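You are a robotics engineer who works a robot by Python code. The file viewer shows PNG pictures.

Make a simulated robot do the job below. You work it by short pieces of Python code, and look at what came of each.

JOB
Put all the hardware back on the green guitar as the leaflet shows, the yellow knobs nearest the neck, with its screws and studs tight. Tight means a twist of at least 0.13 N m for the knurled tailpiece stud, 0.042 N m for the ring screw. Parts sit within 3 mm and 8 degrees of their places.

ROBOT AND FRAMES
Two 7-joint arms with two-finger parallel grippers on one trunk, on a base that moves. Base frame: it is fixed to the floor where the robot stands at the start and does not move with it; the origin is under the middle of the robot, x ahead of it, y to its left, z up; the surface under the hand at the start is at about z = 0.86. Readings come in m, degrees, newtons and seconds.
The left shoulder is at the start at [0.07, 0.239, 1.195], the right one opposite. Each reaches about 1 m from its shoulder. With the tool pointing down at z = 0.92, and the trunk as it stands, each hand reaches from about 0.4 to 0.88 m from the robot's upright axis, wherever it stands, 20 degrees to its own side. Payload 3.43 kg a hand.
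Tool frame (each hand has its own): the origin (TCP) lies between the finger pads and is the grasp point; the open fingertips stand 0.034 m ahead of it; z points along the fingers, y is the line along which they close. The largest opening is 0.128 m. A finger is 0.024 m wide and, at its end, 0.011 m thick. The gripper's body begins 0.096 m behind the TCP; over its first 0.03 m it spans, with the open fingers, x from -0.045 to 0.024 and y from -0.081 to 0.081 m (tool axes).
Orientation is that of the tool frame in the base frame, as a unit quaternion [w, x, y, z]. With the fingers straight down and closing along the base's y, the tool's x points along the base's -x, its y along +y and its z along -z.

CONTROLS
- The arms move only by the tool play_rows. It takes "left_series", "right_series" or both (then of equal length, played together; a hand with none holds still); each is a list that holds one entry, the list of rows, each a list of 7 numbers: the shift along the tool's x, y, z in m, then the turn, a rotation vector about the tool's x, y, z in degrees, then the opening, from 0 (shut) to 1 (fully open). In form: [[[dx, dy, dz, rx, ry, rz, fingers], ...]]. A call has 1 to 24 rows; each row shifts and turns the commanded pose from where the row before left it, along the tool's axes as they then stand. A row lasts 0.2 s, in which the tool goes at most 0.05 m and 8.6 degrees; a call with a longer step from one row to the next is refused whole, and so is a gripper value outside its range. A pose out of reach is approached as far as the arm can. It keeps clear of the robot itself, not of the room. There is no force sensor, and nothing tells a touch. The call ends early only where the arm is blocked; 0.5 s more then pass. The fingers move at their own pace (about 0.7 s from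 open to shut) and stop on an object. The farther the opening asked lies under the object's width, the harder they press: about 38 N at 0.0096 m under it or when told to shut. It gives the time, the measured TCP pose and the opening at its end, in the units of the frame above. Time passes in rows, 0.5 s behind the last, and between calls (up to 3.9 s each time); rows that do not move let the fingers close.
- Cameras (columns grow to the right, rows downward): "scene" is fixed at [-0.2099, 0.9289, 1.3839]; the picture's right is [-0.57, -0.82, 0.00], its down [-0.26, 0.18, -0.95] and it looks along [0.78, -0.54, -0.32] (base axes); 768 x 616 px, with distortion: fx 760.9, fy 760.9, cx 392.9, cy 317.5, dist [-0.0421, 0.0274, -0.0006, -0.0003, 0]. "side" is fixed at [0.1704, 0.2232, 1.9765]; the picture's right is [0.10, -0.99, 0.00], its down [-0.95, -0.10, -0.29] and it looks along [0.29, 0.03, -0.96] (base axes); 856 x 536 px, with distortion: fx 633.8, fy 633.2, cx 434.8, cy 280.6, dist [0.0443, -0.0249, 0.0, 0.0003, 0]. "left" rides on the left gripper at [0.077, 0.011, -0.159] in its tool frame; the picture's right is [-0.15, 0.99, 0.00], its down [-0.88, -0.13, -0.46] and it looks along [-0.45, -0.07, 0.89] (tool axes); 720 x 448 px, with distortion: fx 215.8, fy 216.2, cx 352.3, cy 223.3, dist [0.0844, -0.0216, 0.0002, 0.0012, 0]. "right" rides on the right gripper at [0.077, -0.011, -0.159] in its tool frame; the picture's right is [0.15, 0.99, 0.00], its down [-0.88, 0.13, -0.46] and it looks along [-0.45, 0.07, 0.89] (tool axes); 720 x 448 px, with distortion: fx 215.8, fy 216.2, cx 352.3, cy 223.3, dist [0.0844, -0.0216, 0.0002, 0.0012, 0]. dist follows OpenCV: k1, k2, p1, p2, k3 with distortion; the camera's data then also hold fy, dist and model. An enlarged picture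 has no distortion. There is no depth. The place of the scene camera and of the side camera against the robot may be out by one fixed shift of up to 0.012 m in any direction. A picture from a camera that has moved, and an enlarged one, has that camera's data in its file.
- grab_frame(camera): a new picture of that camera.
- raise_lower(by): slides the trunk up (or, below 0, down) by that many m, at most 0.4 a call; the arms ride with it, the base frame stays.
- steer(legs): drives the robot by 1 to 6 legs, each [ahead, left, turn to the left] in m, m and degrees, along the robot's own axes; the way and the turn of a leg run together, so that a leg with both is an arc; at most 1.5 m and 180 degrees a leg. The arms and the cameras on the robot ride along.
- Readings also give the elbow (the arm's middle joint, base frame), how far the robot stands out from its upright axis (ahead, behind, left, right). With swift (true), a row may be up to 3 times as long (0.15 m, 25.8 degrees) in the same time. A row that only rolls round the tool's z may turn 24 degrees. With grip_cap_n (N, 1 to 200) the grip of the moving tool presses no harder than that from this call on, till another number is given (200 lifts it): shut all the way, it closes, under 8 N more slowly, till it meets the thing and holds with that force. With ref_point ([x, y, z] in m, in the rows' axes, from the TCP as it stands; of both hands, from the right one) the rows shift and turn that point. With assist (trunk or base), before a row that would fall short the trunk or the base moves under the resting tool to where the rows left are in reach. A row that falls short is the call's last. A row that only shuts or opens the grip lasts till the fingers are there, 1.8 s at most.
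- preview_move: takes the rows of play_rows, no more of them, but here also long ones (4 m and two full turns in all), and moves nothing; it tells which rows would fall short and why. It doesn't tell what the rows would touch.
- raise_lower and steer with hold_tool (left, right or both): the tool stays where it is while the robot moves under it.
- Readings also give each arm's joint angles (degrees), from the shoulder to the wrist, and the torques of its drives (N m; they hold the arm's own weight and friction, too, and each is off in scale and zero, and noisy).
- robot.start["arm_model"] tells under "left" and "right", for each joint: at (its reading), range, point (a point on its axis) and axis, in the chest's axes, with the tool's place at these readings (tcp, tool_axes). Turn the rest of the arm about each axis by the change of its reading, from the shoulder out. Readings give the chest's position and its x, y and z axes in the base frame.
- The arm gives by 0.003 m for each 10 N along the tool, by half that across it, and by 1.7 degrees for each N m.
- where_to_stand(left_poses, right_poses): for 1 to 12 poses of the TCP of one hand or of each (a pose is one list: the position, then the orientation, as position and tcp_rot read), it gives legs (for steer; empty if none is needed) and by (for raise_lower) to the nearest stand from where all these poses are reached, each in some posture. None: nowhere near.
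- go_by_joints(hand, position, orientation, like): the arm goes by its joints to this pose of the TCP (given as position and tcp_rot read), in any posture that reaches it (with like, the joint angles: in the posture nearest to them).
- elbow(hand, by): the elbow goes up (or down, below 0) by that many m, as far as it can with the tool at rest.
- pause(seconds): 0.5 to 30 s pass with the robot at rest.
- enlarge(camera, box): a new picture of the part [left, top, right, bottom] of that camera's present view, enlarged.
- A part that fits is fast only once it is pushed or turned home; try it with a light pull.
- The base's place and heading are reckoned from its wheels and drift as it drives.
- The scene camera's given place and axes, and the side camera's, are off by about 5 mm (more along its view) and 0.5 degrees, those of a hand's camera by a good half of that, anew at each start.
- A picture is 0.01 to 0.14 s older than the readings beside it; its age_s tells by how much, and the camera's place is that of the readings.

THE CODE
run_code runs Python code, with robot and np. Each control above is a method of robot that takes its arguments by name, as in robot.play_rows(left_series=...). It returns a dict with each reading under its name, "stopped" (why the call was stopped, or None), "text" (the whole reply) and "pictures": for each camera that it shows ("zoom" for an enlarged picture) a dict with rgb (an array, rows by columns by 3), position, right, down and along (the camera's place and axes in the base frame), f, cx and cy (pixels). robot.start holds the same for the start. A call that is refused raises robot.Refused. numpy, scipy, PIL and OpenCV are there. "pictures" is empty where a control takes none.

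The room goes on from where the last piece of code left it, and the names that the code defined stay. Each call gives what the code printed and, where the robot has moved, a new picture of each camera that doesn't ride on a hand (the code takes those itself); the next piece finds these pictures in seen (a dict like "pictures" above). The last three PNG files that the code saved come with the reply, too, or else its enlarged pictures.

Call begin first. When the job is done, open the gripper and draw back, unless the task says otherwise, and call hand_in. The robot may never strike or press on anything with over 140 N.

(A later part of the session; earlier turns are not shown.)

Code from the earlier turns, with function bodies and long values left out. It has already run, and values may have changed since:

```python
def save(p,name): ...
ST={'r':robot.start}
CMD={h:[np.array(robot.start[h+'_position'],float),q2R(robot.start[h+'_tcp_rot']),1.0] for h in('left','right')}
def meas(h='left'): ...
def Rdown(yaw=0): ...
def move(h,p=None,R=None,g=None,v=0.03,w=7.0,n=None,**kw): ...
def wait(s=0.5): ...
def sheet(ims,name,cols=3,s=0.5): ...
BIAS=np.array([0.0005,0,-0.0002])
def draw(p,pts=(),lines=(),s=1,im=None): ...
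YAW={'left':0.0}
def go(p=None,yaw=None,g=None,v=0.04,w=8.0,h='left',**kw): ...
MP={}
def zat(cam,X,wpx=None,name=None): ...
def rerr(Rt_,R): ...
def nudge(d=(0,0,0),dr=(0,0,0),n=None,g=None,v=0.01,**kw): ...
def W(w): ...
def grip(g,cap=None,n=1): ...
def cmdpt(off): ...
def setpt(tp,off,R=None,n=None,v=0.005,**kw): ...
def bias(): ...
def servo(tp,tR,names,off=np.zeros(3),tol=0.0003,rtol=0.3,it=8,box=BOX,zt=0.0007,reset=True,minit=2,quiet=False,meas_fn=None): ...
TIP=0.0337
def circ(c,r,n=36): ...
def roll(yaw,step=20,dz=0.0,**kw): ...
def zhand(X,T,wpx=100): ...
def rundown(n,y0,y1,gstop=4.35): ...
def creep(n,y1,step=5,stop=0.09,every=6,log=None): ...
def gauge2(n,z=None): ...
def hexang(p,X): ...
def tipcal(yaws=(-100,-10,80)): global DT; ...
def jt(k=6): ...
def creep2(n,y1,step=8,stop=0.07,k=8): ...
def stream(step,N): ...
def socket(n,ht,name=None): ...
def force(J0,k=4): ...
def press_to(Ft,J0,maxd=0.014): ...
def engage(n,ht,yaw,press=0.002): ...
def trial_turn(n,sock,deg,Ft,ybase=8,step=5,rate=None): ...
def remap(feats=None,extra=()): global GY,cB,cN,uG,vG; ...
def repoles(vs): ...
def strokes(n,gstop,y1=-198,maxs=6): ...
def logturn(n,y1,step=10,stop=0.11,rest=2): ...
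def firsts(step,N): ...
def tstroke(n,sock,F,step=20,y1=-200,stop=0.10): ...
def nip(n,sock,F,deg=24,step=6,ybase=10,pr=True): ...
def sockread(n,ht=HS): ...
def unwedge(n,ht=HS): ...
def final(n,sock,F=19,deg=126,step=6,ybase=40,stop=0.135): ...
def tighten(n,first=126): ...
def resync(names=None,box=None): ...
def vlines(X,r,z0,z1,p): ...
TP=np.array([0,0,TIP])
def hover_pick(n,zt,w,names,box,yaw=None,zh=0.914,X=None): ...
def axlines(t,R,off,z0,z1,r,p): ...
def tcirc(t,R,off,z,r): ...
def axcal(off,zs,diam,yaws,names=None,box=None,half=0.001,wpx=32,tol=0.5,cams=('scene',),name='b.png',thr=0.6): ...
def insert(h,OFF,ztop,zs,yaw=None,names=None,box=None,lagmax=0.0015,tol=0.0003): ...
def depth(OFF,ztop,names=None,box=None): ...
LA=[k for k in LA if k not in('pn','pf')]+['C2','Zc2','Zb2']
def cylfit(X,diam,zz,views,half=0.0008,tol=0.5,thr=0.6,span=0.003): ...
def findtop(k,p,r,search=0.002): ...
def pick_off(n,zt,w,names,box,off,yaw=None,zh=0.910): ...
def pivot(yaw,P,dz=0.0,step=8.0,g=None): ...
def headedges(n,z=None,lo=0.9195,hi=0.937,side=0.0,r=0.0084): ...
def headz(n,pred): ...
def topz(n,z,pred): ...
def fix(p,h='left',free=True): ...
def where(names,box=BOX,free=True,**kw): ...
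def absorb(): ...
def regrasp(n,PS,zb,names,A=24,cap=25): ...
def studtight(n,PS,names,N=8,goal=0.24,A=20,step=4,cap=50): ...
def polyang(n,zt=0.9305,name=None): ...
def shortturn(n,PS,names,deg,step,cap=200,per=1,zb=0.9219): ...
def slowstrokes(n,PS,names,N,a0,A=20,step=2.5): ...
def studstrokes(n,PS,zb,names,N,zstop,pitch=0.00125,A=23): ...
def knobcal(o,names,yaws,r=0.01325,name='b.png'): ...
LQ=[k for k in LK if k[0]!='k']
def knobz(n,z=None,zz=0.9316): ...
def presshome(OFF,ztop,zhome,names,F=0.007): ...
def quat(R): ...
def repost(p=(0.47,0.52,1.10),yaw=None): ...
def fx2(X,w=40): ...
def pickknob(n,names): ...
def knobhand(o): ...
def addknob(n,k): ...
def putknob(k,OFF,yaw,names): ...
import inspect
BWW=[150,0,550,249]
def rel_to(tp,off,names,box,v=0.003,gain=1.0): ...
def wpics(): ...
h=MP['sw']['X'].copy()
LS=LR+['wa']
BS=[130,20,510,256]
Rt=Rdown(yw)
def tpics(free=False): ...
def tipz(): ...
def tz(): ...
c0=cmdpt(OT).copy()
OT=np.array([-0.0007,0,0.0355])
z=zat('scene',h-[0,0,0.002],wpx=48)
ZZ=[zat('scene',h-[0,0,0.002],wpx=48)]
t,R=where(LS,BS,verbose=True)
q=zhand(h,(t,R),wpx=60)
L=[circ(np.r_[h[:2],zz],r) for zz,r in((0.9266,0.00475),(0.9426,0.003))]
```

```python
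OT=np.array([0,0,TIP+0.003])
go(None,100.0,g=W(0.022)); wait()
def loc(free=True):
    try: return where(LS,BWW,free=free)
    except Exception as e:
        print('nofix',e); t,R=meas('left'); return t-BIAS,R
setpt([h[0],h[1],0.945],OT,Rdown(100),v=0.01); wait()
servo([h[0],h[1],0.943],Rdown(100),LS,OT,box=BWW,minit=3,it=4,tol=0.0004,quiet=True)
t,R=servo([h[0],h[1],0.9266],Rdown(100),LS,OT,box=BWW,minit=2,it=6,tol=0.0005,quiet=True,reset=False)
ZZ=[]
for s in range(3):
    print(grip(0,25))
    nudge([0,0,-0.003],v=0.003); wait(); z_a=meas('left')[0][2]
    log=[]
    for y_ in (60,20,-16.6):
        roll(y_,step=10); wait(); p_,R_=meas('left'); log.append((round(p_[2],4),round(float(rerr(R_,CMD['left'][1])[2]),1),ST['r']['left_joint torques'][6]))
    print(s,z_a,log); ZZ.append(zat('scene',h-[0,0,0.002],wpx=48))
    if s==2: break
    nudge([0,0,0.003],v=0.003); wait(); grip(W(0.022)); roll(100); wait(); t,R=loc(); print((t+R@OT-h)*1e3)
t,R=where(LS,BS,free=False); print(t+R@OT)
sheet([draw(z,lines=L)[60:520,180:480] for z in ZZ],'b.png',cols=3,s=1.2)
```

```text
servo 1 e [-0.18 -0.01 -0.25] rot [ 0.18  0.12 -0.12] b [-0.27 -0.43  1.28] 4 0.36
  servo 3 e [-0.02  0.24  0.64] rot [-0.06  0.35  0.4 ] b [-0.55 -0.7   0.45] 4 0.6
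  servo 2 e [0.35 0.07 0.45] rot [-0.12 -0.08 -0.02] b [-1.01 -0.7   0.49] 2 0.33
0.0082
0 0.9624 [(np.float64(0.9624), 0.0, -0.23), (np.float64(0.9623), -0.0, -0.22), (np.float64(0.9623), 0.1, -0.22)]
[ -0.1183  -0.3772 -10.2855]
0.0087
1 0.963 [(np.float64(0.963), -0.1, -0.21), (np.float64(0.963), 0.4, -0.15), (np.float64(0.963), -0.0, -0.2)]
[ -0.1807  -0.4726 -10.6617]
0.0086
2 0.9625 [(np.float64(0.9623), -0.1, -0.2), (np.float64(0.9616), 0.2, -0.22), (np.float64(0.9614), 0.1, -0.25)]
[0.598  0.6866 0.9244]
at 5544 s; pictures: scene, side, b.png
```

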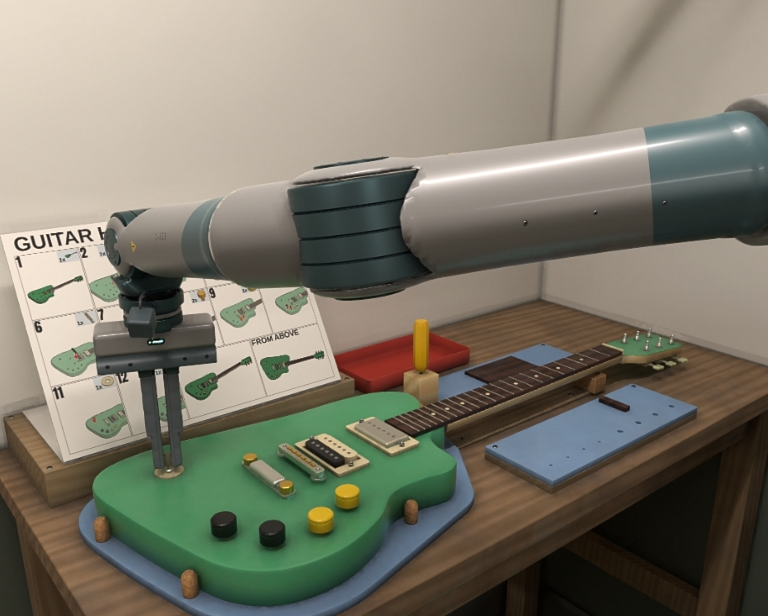

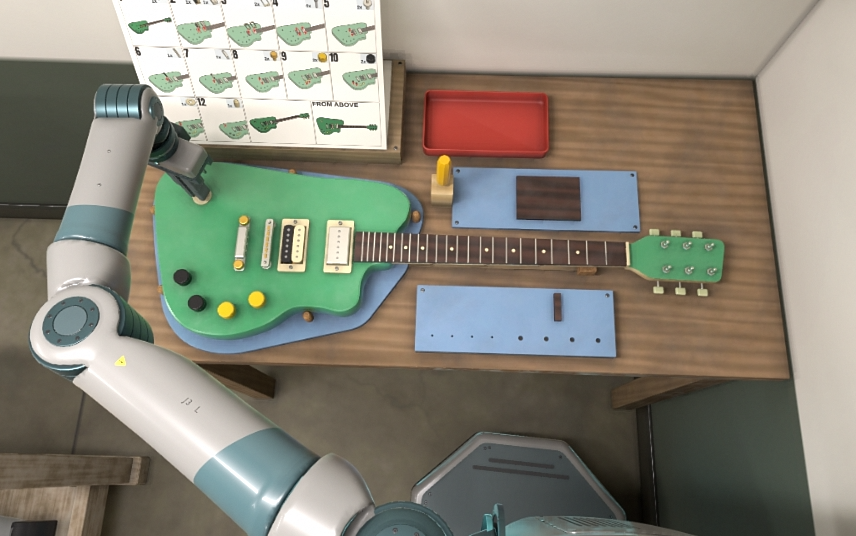

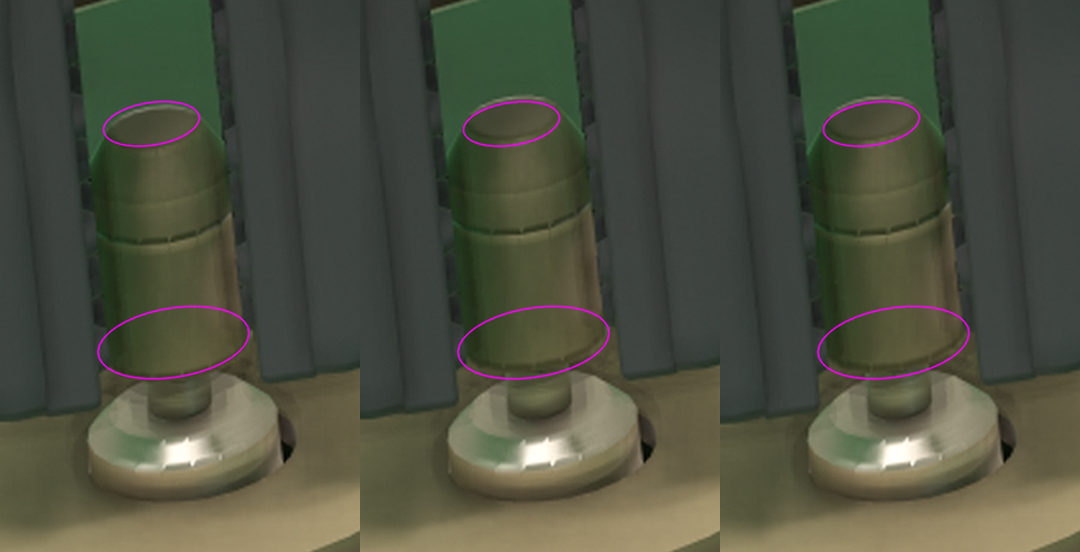

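```python
ZZ=[]
tz(); nudge([0,0,0.0015],v=0.002); wait(); a0=tz(); ZZ.append(zat('scene',h-[0,0,0.002],wpx=48))
for k in range(7):
    nudge([0,0,0.0007],v=0.001); wait(); a=tz()
    if a[2]>a0[2]+0.002: break
ZZ.append(zat('scene',h-[0,0,0.002],wpx=48))
setpt(np.r_[cmdpt(OT)[:2],a0[2]-0.005-bias()[2]],OT,v=0.003); wait(); tz(); ZZ.append(zat('scene',h-[0,0,0.002],wpx=48))
nudge([0,0,0.004],v=0.003); wait(); tz()
grip(W(0.022)); wait(); ZZ.append(zat('scene',h-[0,0,0.002],wpx=48))
sheet([draw(z,lines=L)[60:520,180:480] for z in ZZ],'b.png',cols=4,s=1.2)
```

```text
cmd 0.9235 est 0.9244 meas 0.9236 lag 0.9 xy [ 0.06 -0.79] tq [13.23, 5.25, 6.53, 0.32]
  cmd 0.9250 est 0.9242 meas 0.9236 lag -0.8 xy [ 0.02 -0.86] tq [14.24, 4.81, 7.34, -0.41]
  cmd 0.9257 est 0.9243 meas 0.9236 lag -1.4 xy [ 0.02 -0.78] tq [14.29, 6.76, 7.14, -1.03]
  cmd 0.9264 est 0.9243 meas 0.9236 lag -2.1 xy [-0.06 -0.8 ] tq [15.66, 6.42, 7.3, -1.51]
  cmd 0.9271 est 0.9243 meas 0.9236 lag -2.8 xy [-0.05 -0.83] tq [16.6, 6.97, 7.42, -1.06]
  cmd 0.9278 est 0.9243 meas 0.9236 lag -3.6 xy [-0.05 -0.85] tq [17.19, 7.02, 8.15, -1.45]
  cmd 0.9285 est 0.9282 meas 0.9270 lag -0.3 xy [0.07 0.28] tq [15.9, 4.62, 7.77, -0.97]
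  cmd 0.9192 est 0.9235 meas 0.9226 lag 4.2 xy [-0.13  0.06] tq [10.93, 3.15, 5.24, -0.81]
  cmd 0.9232 est 0.9236 meas 0.9229 lag 0.4 xy [-0.15  0.21] tq [14.09, 4.8, 6.65, -0.39]
at 5554 s; pictures: scene, side, b.png
```

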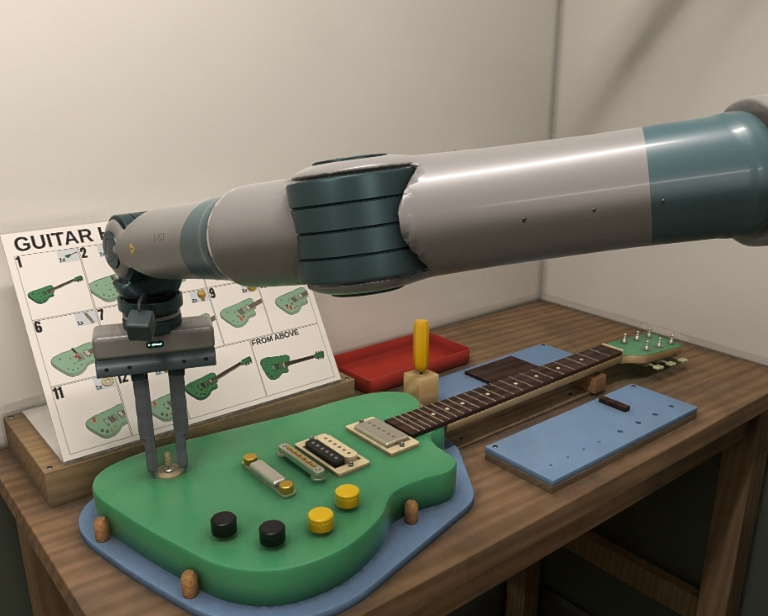

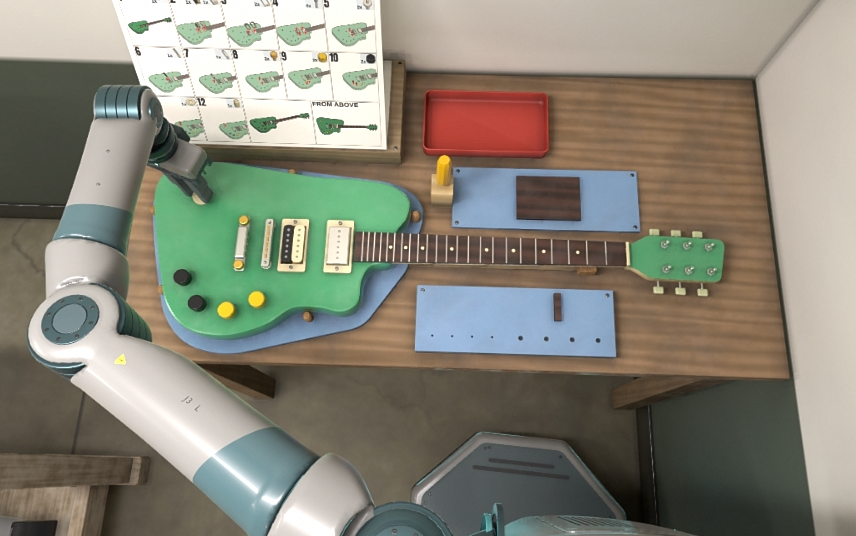

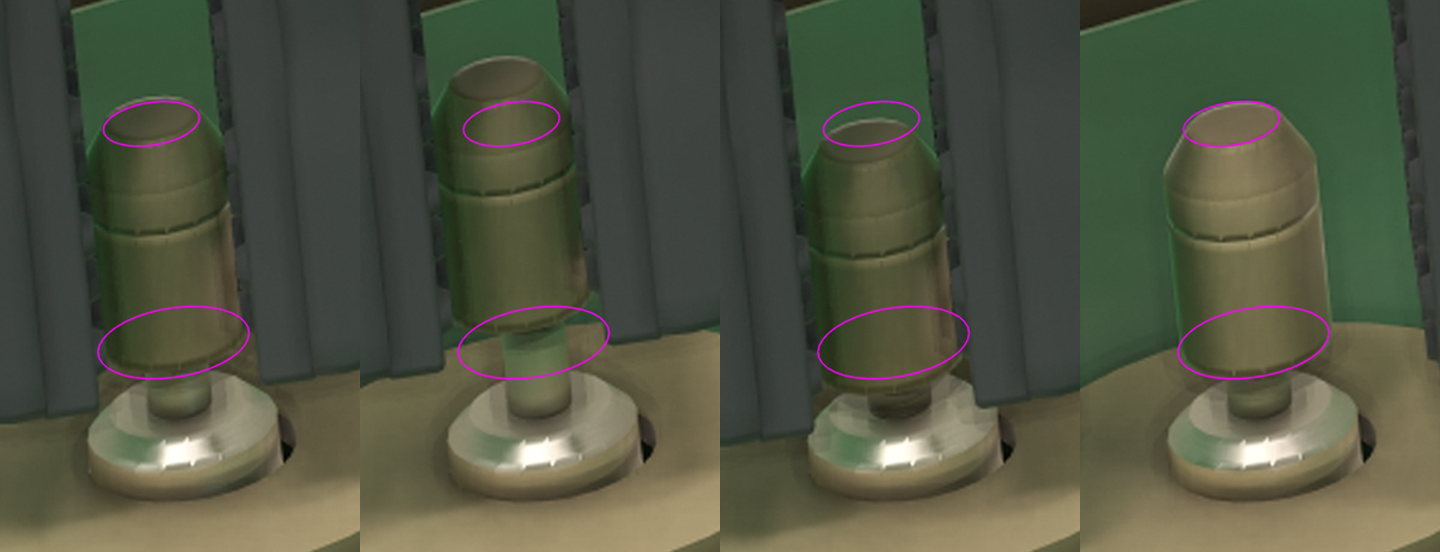

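```python
nudge([0,0,0.028],v=0.01); wait(); print(grip(0,20))
servo([h[0],h[1],0.9456],Rt,LS,TP,box=BS,minit=3,it=5,tol=0.0004,quiet=True)
ZZ=[zat('scene',h-[0,0,0.002],wpx=48)]
def tf():
    t,R=where(LS,BS,free=False); a=t+R@TP; c=cmdpt(TP)+bias()
    print('  cmd %.4f est %.4f lag %.1f'%(c[2],a[2],(a-c)[2]*1e3),'xy',((a-h)[:2]*1e3).round(2),'tq',ST['r']['left_joint torques'][:4],'w',ST['r']['left_gripper_width']); return a
c0=cmdpt(TP).copy()
for zc in (0.941,0.936,0.931,0.926,0.922):
    setpt(np.r_[cmdpt(TP)[:2],zc-bias()[2]],TP,v=0.002); wait(); a=tf()
    e=(h-a)[:2]
    if np.linalg.norm(e)>0.0006: nudge(np.r_[np.clip(e*0.7,-0.0006,0.0006),0],v=0.002); wait()
    if zc in (0.936,0.922): ZZ.append(zat('scene',h-[0,0,0.002],wpx=48))
    if a[2]<0.939: break
setpt(c0+[0,0,0.003],TP,v=0.004); wait(); tf(); ZZ.append(zat('scene',h-[0,0,0.002],wpx=48))
sheet([draw(z,lines=L)[60:520,180:480] for z in ZZ],'b.png',cols=4,s=1.2)
```

```text
0.0002
  servo 4 e [-0.9   0.06 -0.06] rot [-0.06 -0.03  0.37] b [-0.54 -0.47 -0.47] 9 0.44
  cmd 0.9410 est 0.9423 lag 1.3 xy [ 0.18 -0.28] tq [16.14, 2.89, 7.56, 0.09] w 0.0002
  cmd 0.9360 est 0.9421 lag 6.1 xy [ 0.61 -0.32] tq [11.54, 1.85, 5.92, -0.34] w 0.0002
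  cmd 0.9310 est 0.9418 lag 10.8 xy [ 1.08 -0.41] tq [7.07, 1.27, 3.38, 0.23] w 0.0002
  cmd 0.9260 est 0.9416 lag 15.6 xy [ 1.24 -0.34] tq [3.8, 0.17, 1.0, -0.09] w 0.0002
  cmd 0.9220 est 0.9415 lag 19.5 xy [ 0.66 -0.7 ] tq [0.12, -0.42, -0.87, 0.45] w 0.0002
  cmd 0.9486 est 0.9500 lag 1.4 xy [-0.89 -0.21] tq [14.72, 3.88, 8.14, 0.44] w 0.0002
at 5576 s; pictures: scene, side, b.png
```

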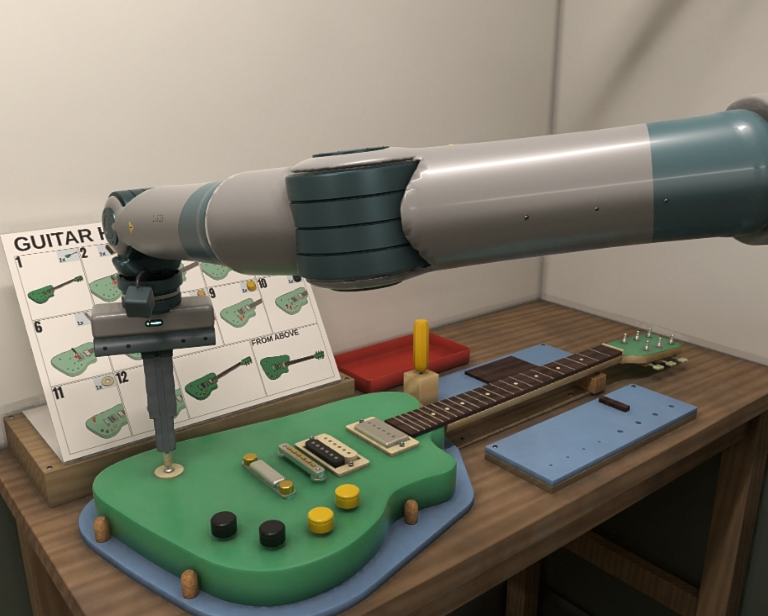

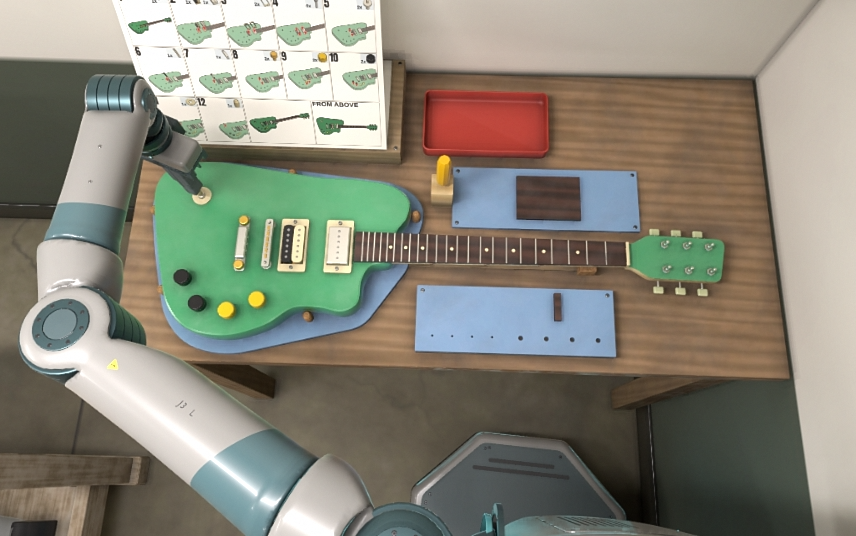

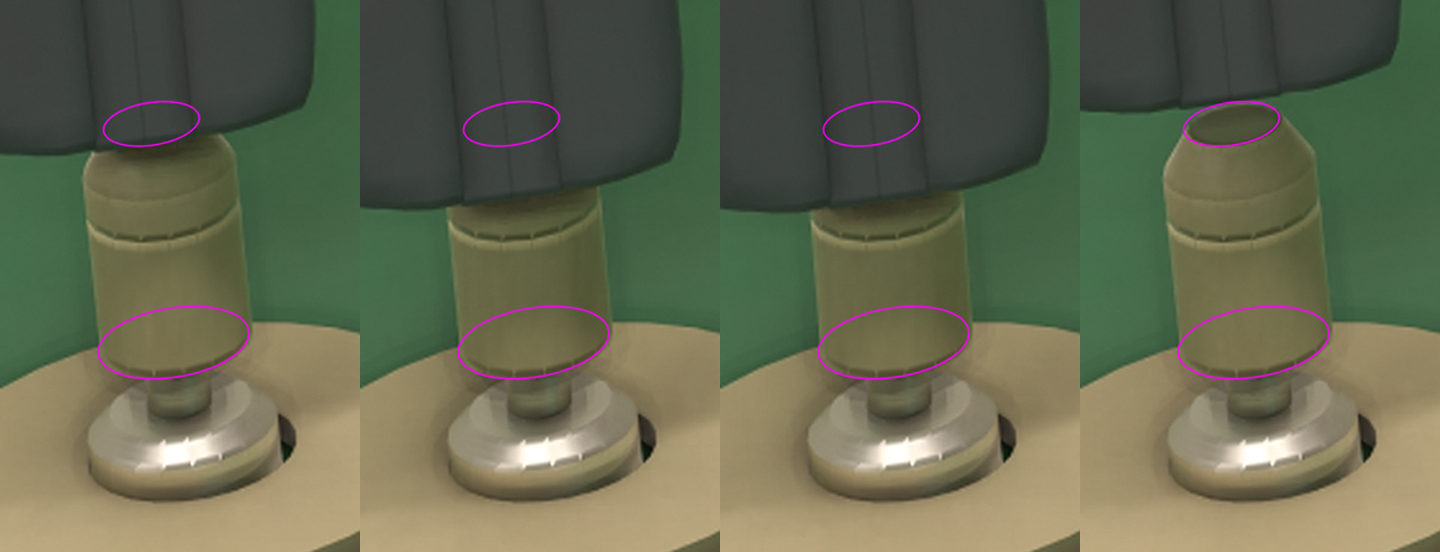

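```python
grip(W(0.022))
OT=np.array([0,0,TIP+0.003])
t,R=servo([h[0],h[1],0.9266],Rt,LS,OT,box=BS,minit=3,it=7,tol=0.0004,quiet=True)
grip(W(0.014)); print(grip(0,4)); ZZ=[zat('scene',h-[0,0,0.002],wpx=48)]; tz()
nudge([0,0,0.002],v=0.001); wait(); tz(); ZZ.append(zat('scene',h-[0,0,0.002],wpx=48))
nudge([0,0,0.0015],v=0.001); wait(); tz(); ZZ.append(zat('scene',h-[0,0,0.002],wpx=48))
nudge([0,0,-0.0045],v=0.002); wait(); tz(); grip(W(0.022)); wait(); ZZ.append(zat('scene',h-[0,0,0.002],wpx=48))
sheet([draw(z,lines=L)[60:520,180:480] for z in ZZ],'b.png',cols=4,s=1.2)
```

```text
servo 6 e [-0.17 -0.27  0.2 ] rot [-0.08 -0.11 -0.18] b [-1.45 -0.08  0.36] 7 0.52
0.0087
  cmd 0.9266 est 0.9251 meas 0.9253 lag -1.5 xy [ 0.09 -0.96] tq [16.46, 4.32, 8.41, 0.21]
  cmd 0.9286 est 0.9281 meas 0.9271 lag -0.4 xy [ 0.7 -0.5] tq [16.03, 4.63, 8.1, 0.15]
  cmd 0.9301 est 0.9295 meas 0.9287 lag -0.6 xy [ 0.54 -0.7 ] tq [15.86, 4.13, 8.25, 0.19]
  cmd 0.9256 est 0.9252 meas 0.9246 lag -0.4 xy [ 0.33 -0.32] tq [14.9, 3.64, 7.69, -0.16]
at 5595 s; pictures: scene, side, b.png
```

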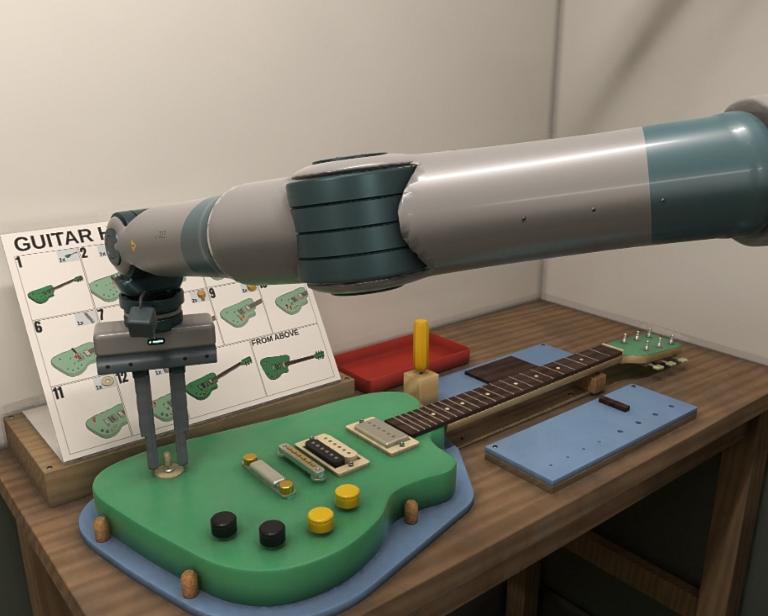

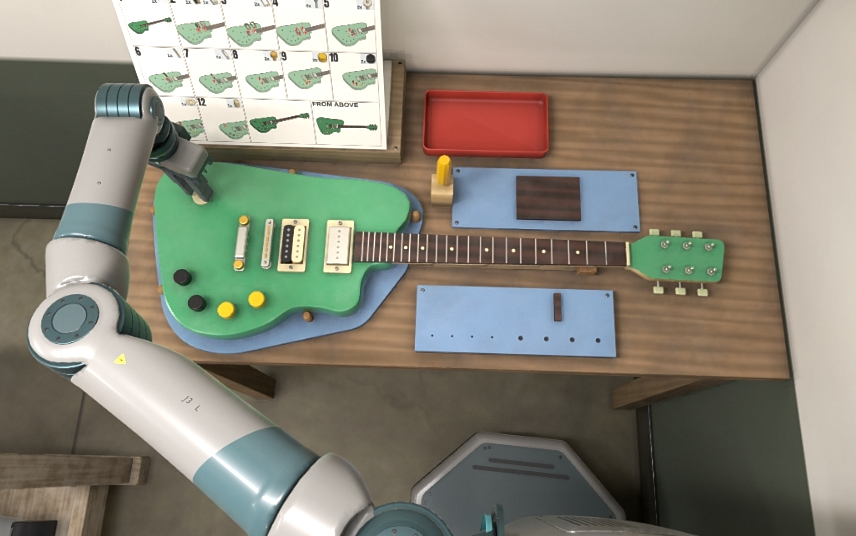

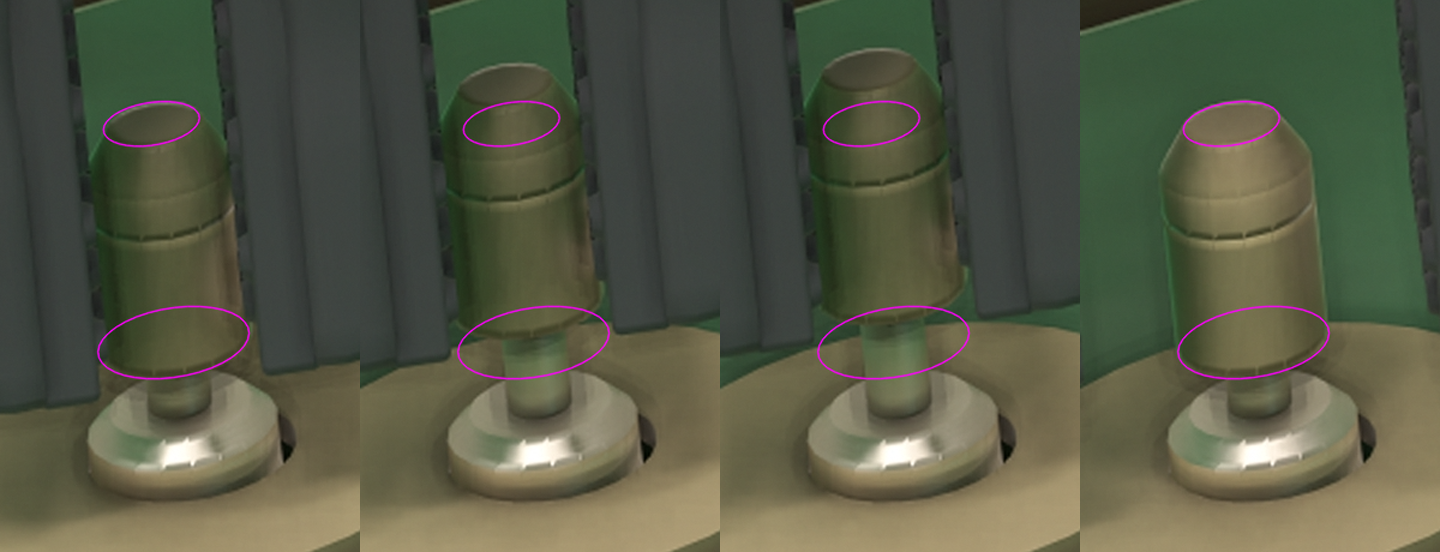

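```python
nudge([0,0,0.03],v=0.01); go(np.r_[CMD['left'][0][:2],1.01])
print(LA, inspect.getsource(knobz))
hk=MP['k4']['X'].copy()
go([hk[0],hk[1],1.0],g=W(0.036)); go([hk[0],hk[1],0.985]); wait(); resync(); move('left',R=Rdown(YAW['left'])); wait()
LK=['n1','n2','n3','n4','bh1','bh2']+LQ
t,R=where(LK,BWW,verbose=True); save(draw(ST['p'],pts=[MP[m]['X'] for m in LK]),'a.png')
```

```text
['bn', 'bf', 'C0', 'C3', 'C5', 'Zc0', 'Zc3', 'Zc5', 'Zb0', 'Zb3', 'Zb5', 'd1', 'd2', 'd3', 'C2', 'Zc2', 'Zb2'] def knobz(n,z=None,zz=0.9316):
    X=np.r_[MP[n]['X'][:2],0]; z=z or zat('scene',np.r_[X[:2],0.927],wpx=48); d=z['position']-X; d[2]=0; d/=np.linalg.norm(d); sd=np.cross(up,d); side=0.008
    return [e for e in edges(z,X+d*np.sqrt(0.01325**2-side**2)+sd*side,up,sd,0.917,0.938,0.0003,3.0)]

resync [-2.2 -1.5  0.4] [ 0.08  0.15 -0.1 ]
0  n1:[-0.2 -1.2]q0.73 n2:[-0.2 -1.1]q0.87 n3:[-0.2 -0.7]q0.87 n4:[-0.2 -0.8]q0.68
at 5605 s; pictures: scene, side, a.png
```

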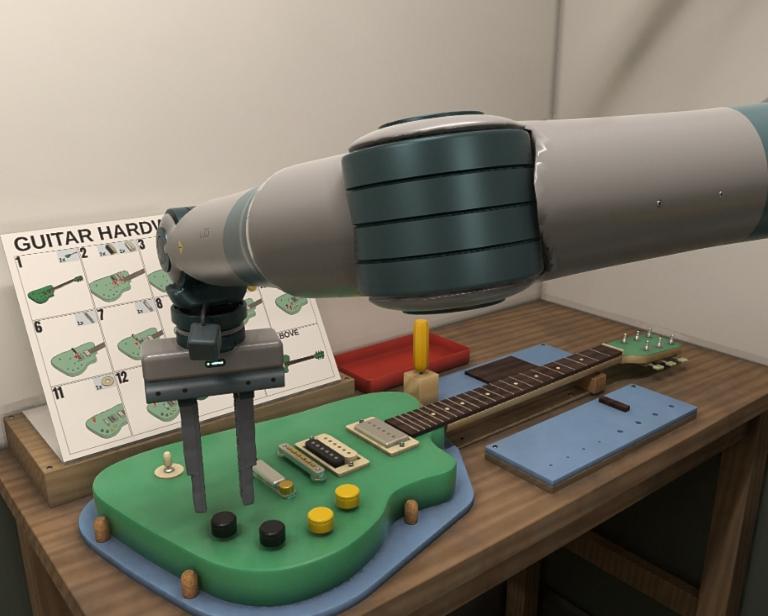

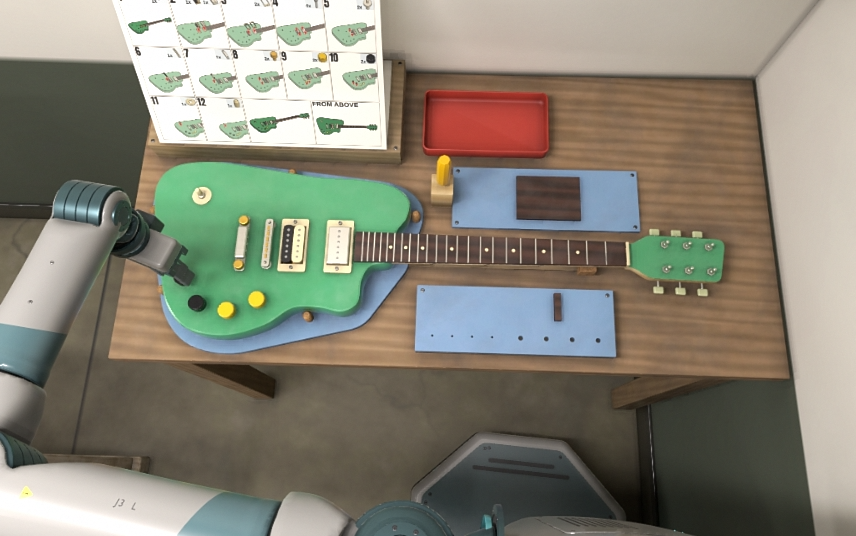

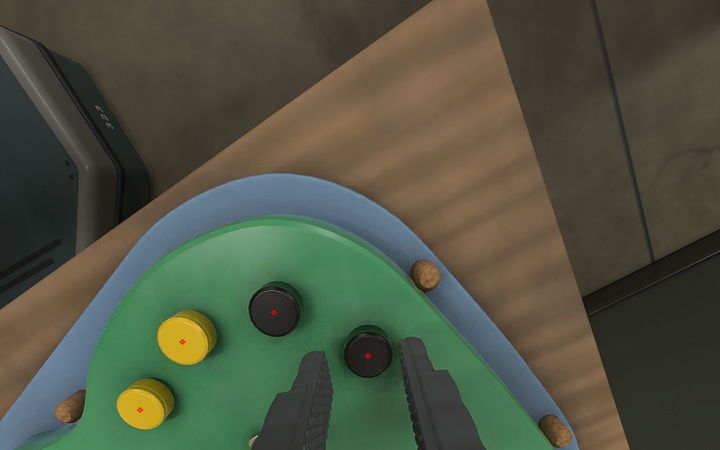

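```python
LK3=['n1','n2','n3']; BK=[150,50,500,268]
servo([hk[0],hk[1],0.942],Rt,LK3,TP,box=BK,minit=3,it=4,tol=0.0004,quiet=True)
t,R=servo([hk[0],hk[1],0.9246],Rt,LK3,TP,box=BK,minit=2,it=6,tol=0.0004,quiet=True,reset=False)
LKn=[circ(np.r_[hk[:2],zz],0.01325) for zz in(0.9206,0.9356)]
def kz():
    t,R=where(LK3,BK,free=False); a=t+R@TP; c=cmdpt(TP)+bias()
    print('  cmd %.4f est %.4f lag %.1f'%(c[2],a[2],(a-c)[2]*1e3),'xy',((a-hk)[:2]*1e3).round(2),'tq',ST['r']['left_joint torques'][:4],'w',ST['r']['left_gripper_width'])
    ZZ.append(zat('scene',hk-[0,0,0.002],wpx=56)); return a
ZZ=[]
grip(W(0.031)); print(grip(0,4)); kz()
nudge([0,0,0.002],v=0.001); wait(); kz()
nudge([0,0,0.0015],v=0.001); wait(); kz()
nudge([0,0,-0.0045],v=0.002); wait(); grip(W(0.036)); wait(); kz()
sheet([draw(z,lines=LKn)[100:520,130:640] for z in ZZ],'b.png',cols=2,s=1.2)
```

```text
servo 3 e [-0.48 -0.44  0.59] rot [ 0.23  0.15 -0.14] b [ 0.78  0.9  -0.71] 3 0.13
  servo 4 e [-0.23 -0.2   0.53] rot [ 0.02 -0.2   0.3 ] b [ 1.21  0.98 -0.72] 3 0.16
0.0268
  cmd 0.9246 est 0.9242 lag -0.3 xy [-0.12 -0.11] tq [8.55, 8.01, 8.73, -0.64] w 0.0268
  cmd 0.9266 est 0.9243 lag -2.3 xy [-0.1  -0.11] tq [10.0, 8.37, 10.4, -1.02] w 0.0268
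  cmd 0.9281 est 0.9254 lag -2.6 xy [-0.24 -0.22] tq [9.98, 10.01, 10.26, 0.48] w 0.0265
  cmd 0.9236 est 0.9226 lag -1.0 xy [-0.25 -0.06] tq [8.82, 8.49, 8.74, 0.12] w 0.0356
at 5624 s; pictures: scene, side, b.png
```

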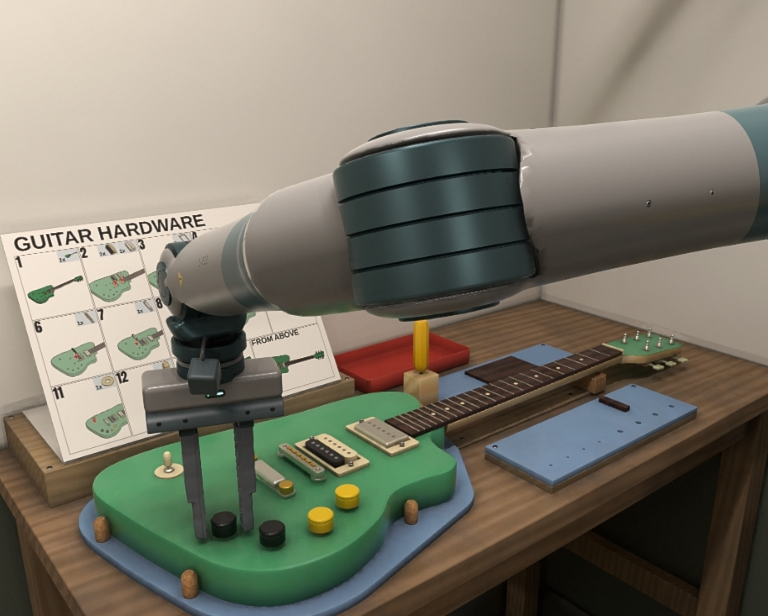

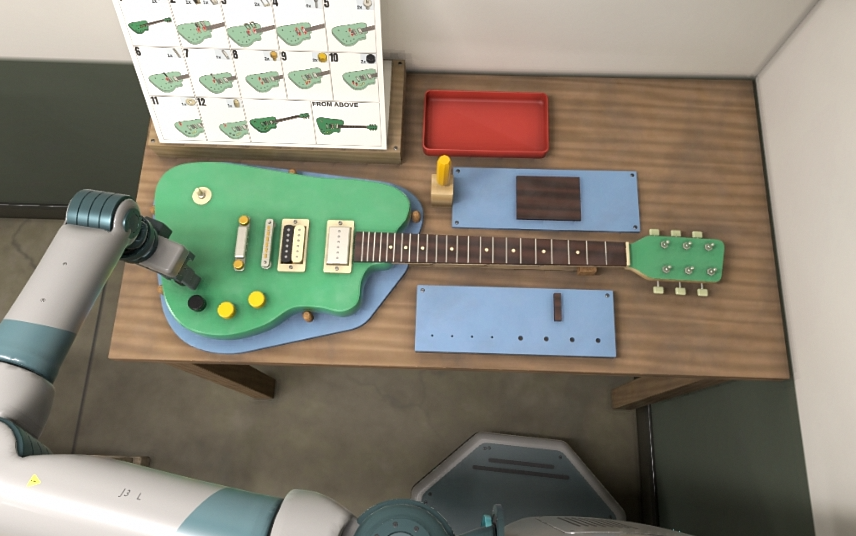

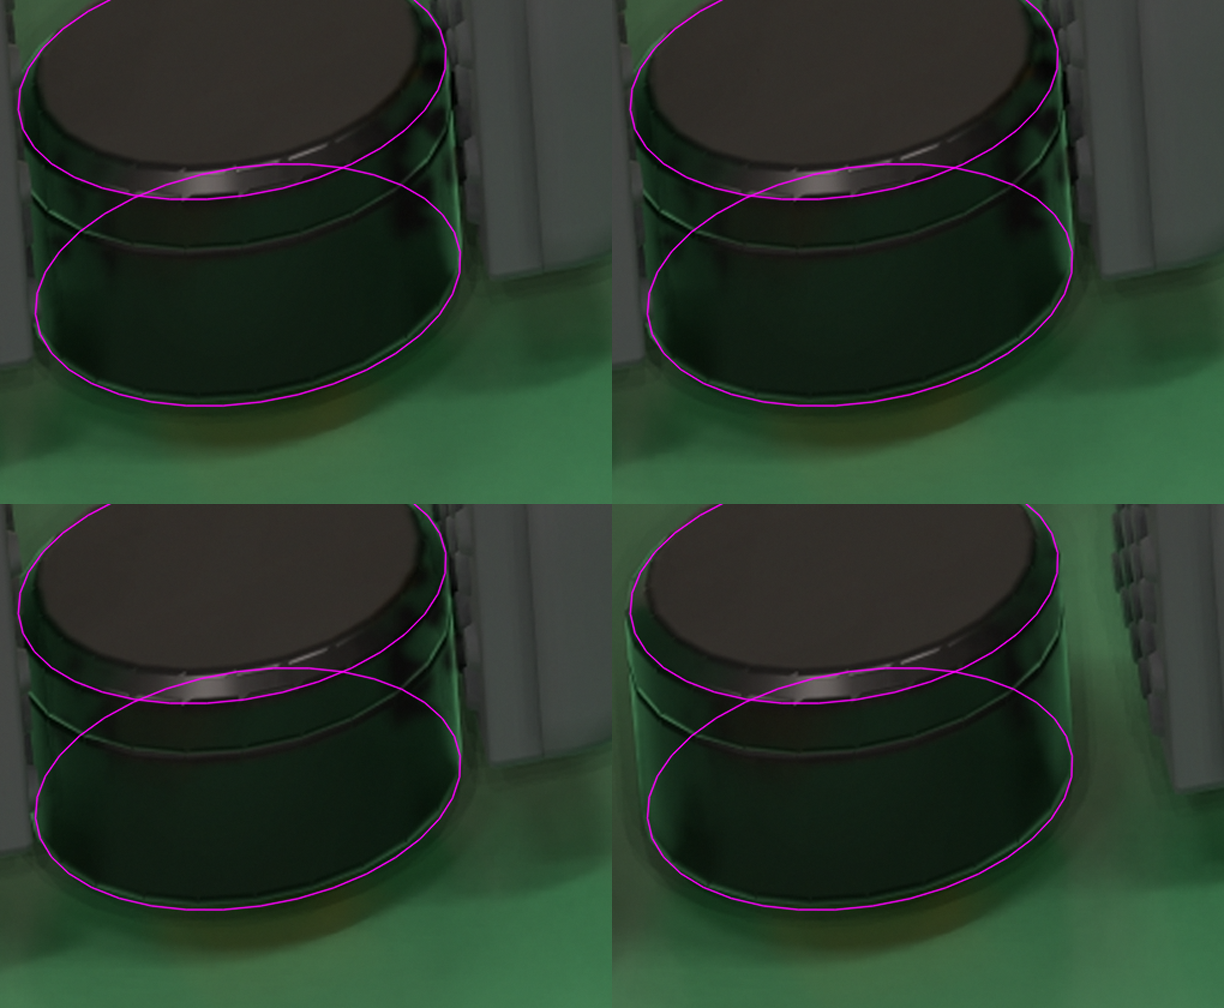

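```python
def knobtest(k):
    global hk,LK3,ZZ
    hk=MP[k]['X'].copy(); LK3=[n for n in('n1','n2','n3','n4') if n[1]!=k[1]]+['bh1']; ZZ=[]
    nudge([0,0,0.025],v=0.01); go([hk[0],hk[1],0.985],g=W(0.035)); wait()
    servo([hk[0],hk[1],0.942],Rt,LK3,TP,box=BK2,minit=3,it=4,tol=0.0004,quiet=True)
    servo([hk[0],hk[1],0.9246],Rt,LK3,TP,box=BK2,minit=2,it=6,tol=0.0004,quiet=True,reset=False)
    grip(W(0.031)); grip(0,4); kz()
    nudge([0,0,0.0035],v=0.001); wait(); kz()
    nudge([0,0,-0.0035],v=0.002); wait(); grip(W(0.035)); wait(); kz()
    Lk=[circ(np.r_[hk[:2],zz],0.01325) for zz in(0.9206,0.9356)]
    return [draw(z,lines=Lk)[40:520,130:640] for z in ZZ]
BK2=[170,70,540,300]; BK=BK2
IM=[]
for k in('k3','k2','k1'):
    print(k); IM+=knobtest(k)
sheet(IM,'b.png',cols=3,s=0.8)
```

```text
k3
  servo 3 e [ 0.01  0.12 -0.07] rot [ 0.04 -0.14  0.07] b [ 0.73  0.51 -0.06] 1 0.01
  servo 5 e [ 0.45 -0.43  0.01] rot [-0.39  0.08 -0.02] b [ 0.53  1.26 -0.85] 1 0.0
  cmd 0.9246 est 0.9250 lag 0.4 xy [-0.15  0.22] tq [4.99, 10.11, 7.95, 0.91] w 0.0262
  cmd 0.9281 est 0.9255 lag -2.5 xy [-0.34  0.23] tq [7.4, 11.67, 9.66, 0.64] w 0.0263
  cmd 0.9246 est 0.9255 lag 0.9 xy [-0.49 -0.53] tq [6.6, 8.9, 9.22, 0.76] w 0.0352
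k2
  servo 3 e [ 0.22  1.1  -0.43] rot [-0.01  0.23  0.01] b [-0.1   0.88  0.33] 2 0.06
  servo 2 e [-0.15  0.06 -0.03] rot [0.   0.24 0.05] b [0.35 1.31 0.03] 2 0.14
  cmd 0.9246 est 0.9248 lag 0.2 xy [-0.22 -0.12] tq [6.99, 8.31, 8.56, 0.98] w 0.027
  cmd 0.9281 est 0.9275 lag -0.6 xy [0.29 0.03] tq [6.53, 8.5, 8.83, 0.6] w 0.027
  cmd 0.9246 est 0.9238 lag -0.8 xy [0.19 0.27] tq [6.49, 9.05, 9.09, 0.59] w 0.0348
k1
  servo 3 e [ 0.71  1.91 -1.09] rot [-0.03  0.01  0.02] b [ 0.58  0.01 -0.39] 3 0.49
  servo 4 e [-0.26  0.25  0.6 ] rot [-0.09  0.08  0.03] b [ 1.38  0.45 -1.09] 3 0.35
  cmd 0.9246 est 0.9246 lag -0.0 xy [-0.15 -0.48] tq [8.15, 8.38, 8.56, 0.73] w 0.0268
  cmd 0.9281 est 0.9265 lag -1.6 xy [ 0.25 -0.5 ] tq [10.1, 10.38, 9.99, 0.18] w 0.0266
  cmd 0.9246 est 0.9244 lag -0.2 xy [-0.39  0.01] tq [7.71, 9.12, 8.55, 1.14] w 0.035
at 5688 s; pictures: scene, side, b.png
```

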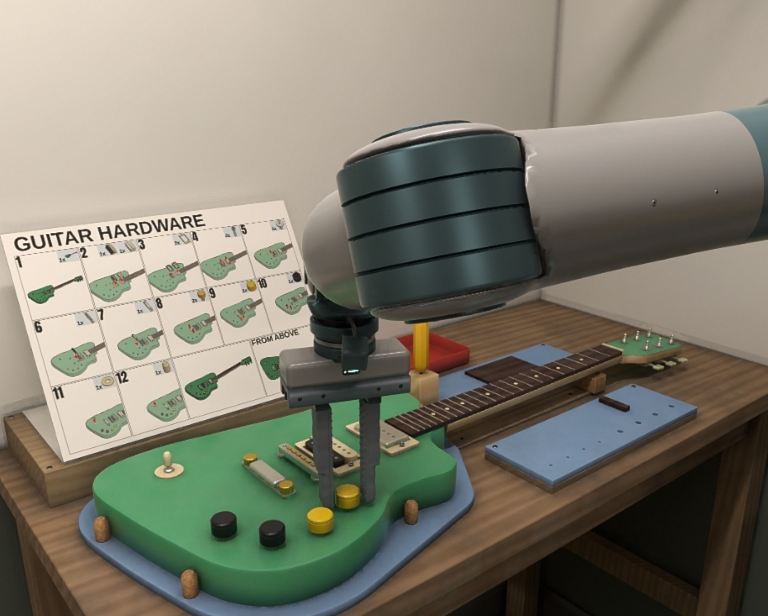

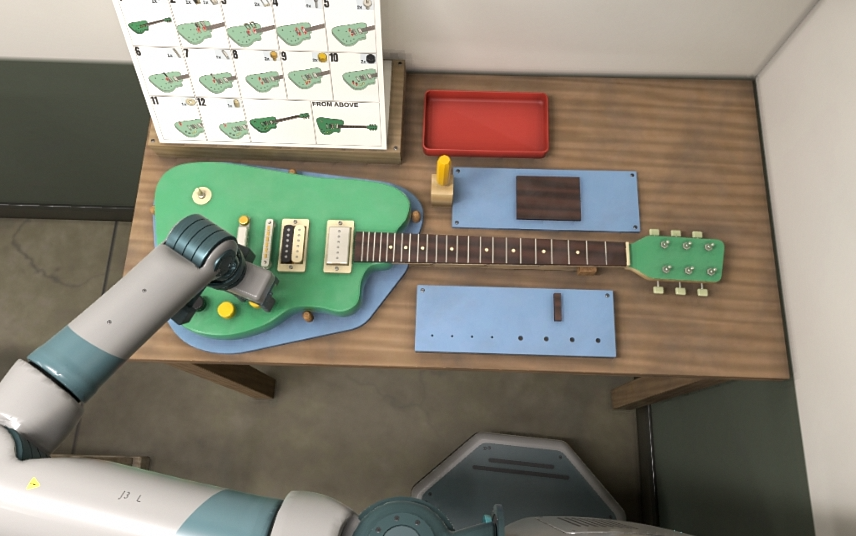

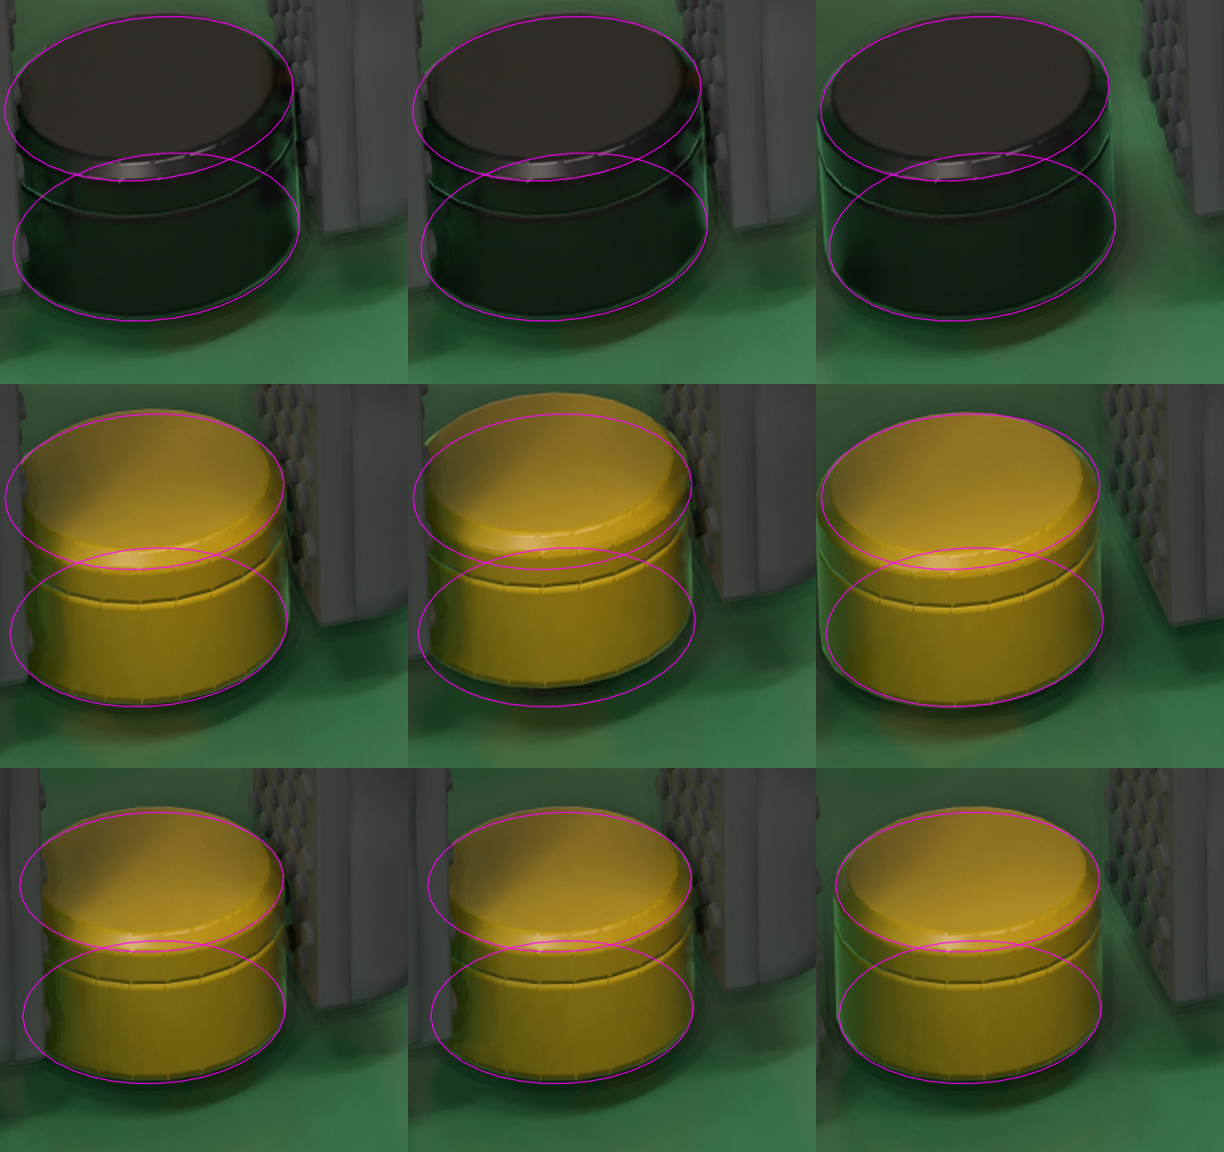

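```python
def toppress(X,ztop,names,box,lag=0.012,wpx=56):
    global ZZ
    go(np.r_[CMD['left'][0][:2],ztop+TIP+0.014],v=0.01); go([X[0],X[1],ztop+TIP+0.014]); grip(0,20)
    servo([X[0],X[1],ztop+0.003],Rt,names,TP,box=box,minit=3,it=5,tol=0.0005,quiet=True)
    c0=cmdpt(TP).copy(); ZZ=[zat('scene',X-[0,0,0.002],wpx=wpx)]
    for d in (0.003,lag/2+0.0015,lag):
        setpt(np.r_[cmdpt(TP)[:2],ztop-d-bias()[2]],TP,v=0.002); wait()
        t,R=where(names,box,free=False); a=t+R@TP; print('  est %.4f lag %.1f'%(a[2],(a-cmdpt(TP)-bias())[2]*1e3),((a-X)[:2]*1e3).round(2),ST['r']['left_joint torques'][:4])
    wait(1.0); ZZ.append(zat('scene',X-[0,0,0.002],wpx=wpx))
    setpt(c0+[0,0,0.004],TP,v=0.003); wait(); ZZ.append(zat('scene',X-[0,0,0.002],wpx=wpx))
hk=MP['k2']['X'].copy(); LK3=['n1','n3','n4','bh1']
toppress(hk,0.9359,LK3,BK2,lag=0.011)
Lk=[circ(np.r_[hk[:2],zz],0.01325) for zz in(0.9206,0.9356)]
IM=[draw(z,lines=Lk)[40:520,130:640] for z in ZZ]; ZZ=[]
grip(W(0.035))
servo([hk[0],hk[1],0.942],Rt,LK3,TP,box=BK2,minit=3,it=4,tol=0.0004,quiet=True)
servo([hk[0],hk[1],0.9246],Rt,LK3,TP,box=BK2,minit=2,it=7,tol=0.0003,quiet=True,reset=False)
grip(W(0.031)); grip(0,2.5); kz()
nudge([0,0,0.0035],v=0.001); wait(); kz()
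nudge([0,0,-0.0035],v=0.002); wait(); grip(W(0.035)); wait(); kz()
IM+=[draw(z,lines=Lk)[40:520,130:640] for z in ZZ]
sheet(IM,'b.png',cols=3,s=0.8)
```

```text
servo 2 e [-0.22 -0.13 -0.37] rot [-0.04  0.01  0.1 ] b [ 0.11  0.67 -0.06] 2 0.11
  est 0.9368 lag 3.9 [0.89 0.22] [4.79, 8.58, 6.56, -0.69]
  est 0.9372 lag 8.3 [0.89 0.18] [3.24, 5.96, 4.47, 0.07]
  est 0.9368 lag 11.9 [0.85 0.2 ] [0.72, 5.27, 2.36, -0.27]
  servo 2 e [ 0.23 -0.19 -0.14] rot [ 0.08 -0.06 -0.  ] b [ 0.81  0.9  -0.08] 2 0.04
  servo 1 e [-0.02  0.22  0.21] rot [ 0.12 -0.04 -0.02] b [ 0.97  0.56 -0.38] 2 0.02
  cmd 0.9245 est 0.9246 lag 0.1 xy [ 0.06 -0.19] tq [5.85, 12.24, 7.88, -0.1] w 0.0265
  cmd 0.9280 est 0.9284 lag 0.4 xy [-0.26  0.34] tq [6.41, 10.85, 8.44, 0.81] w 0.0268
  cmd 0.9245 est 0.9239 lag -0.6 xy [ 0.42 -0.24] tq [6.58, 10.95, 8.32, 0.68] w 0.0345
at 5716 s; pictures: scene, side, b.png
```

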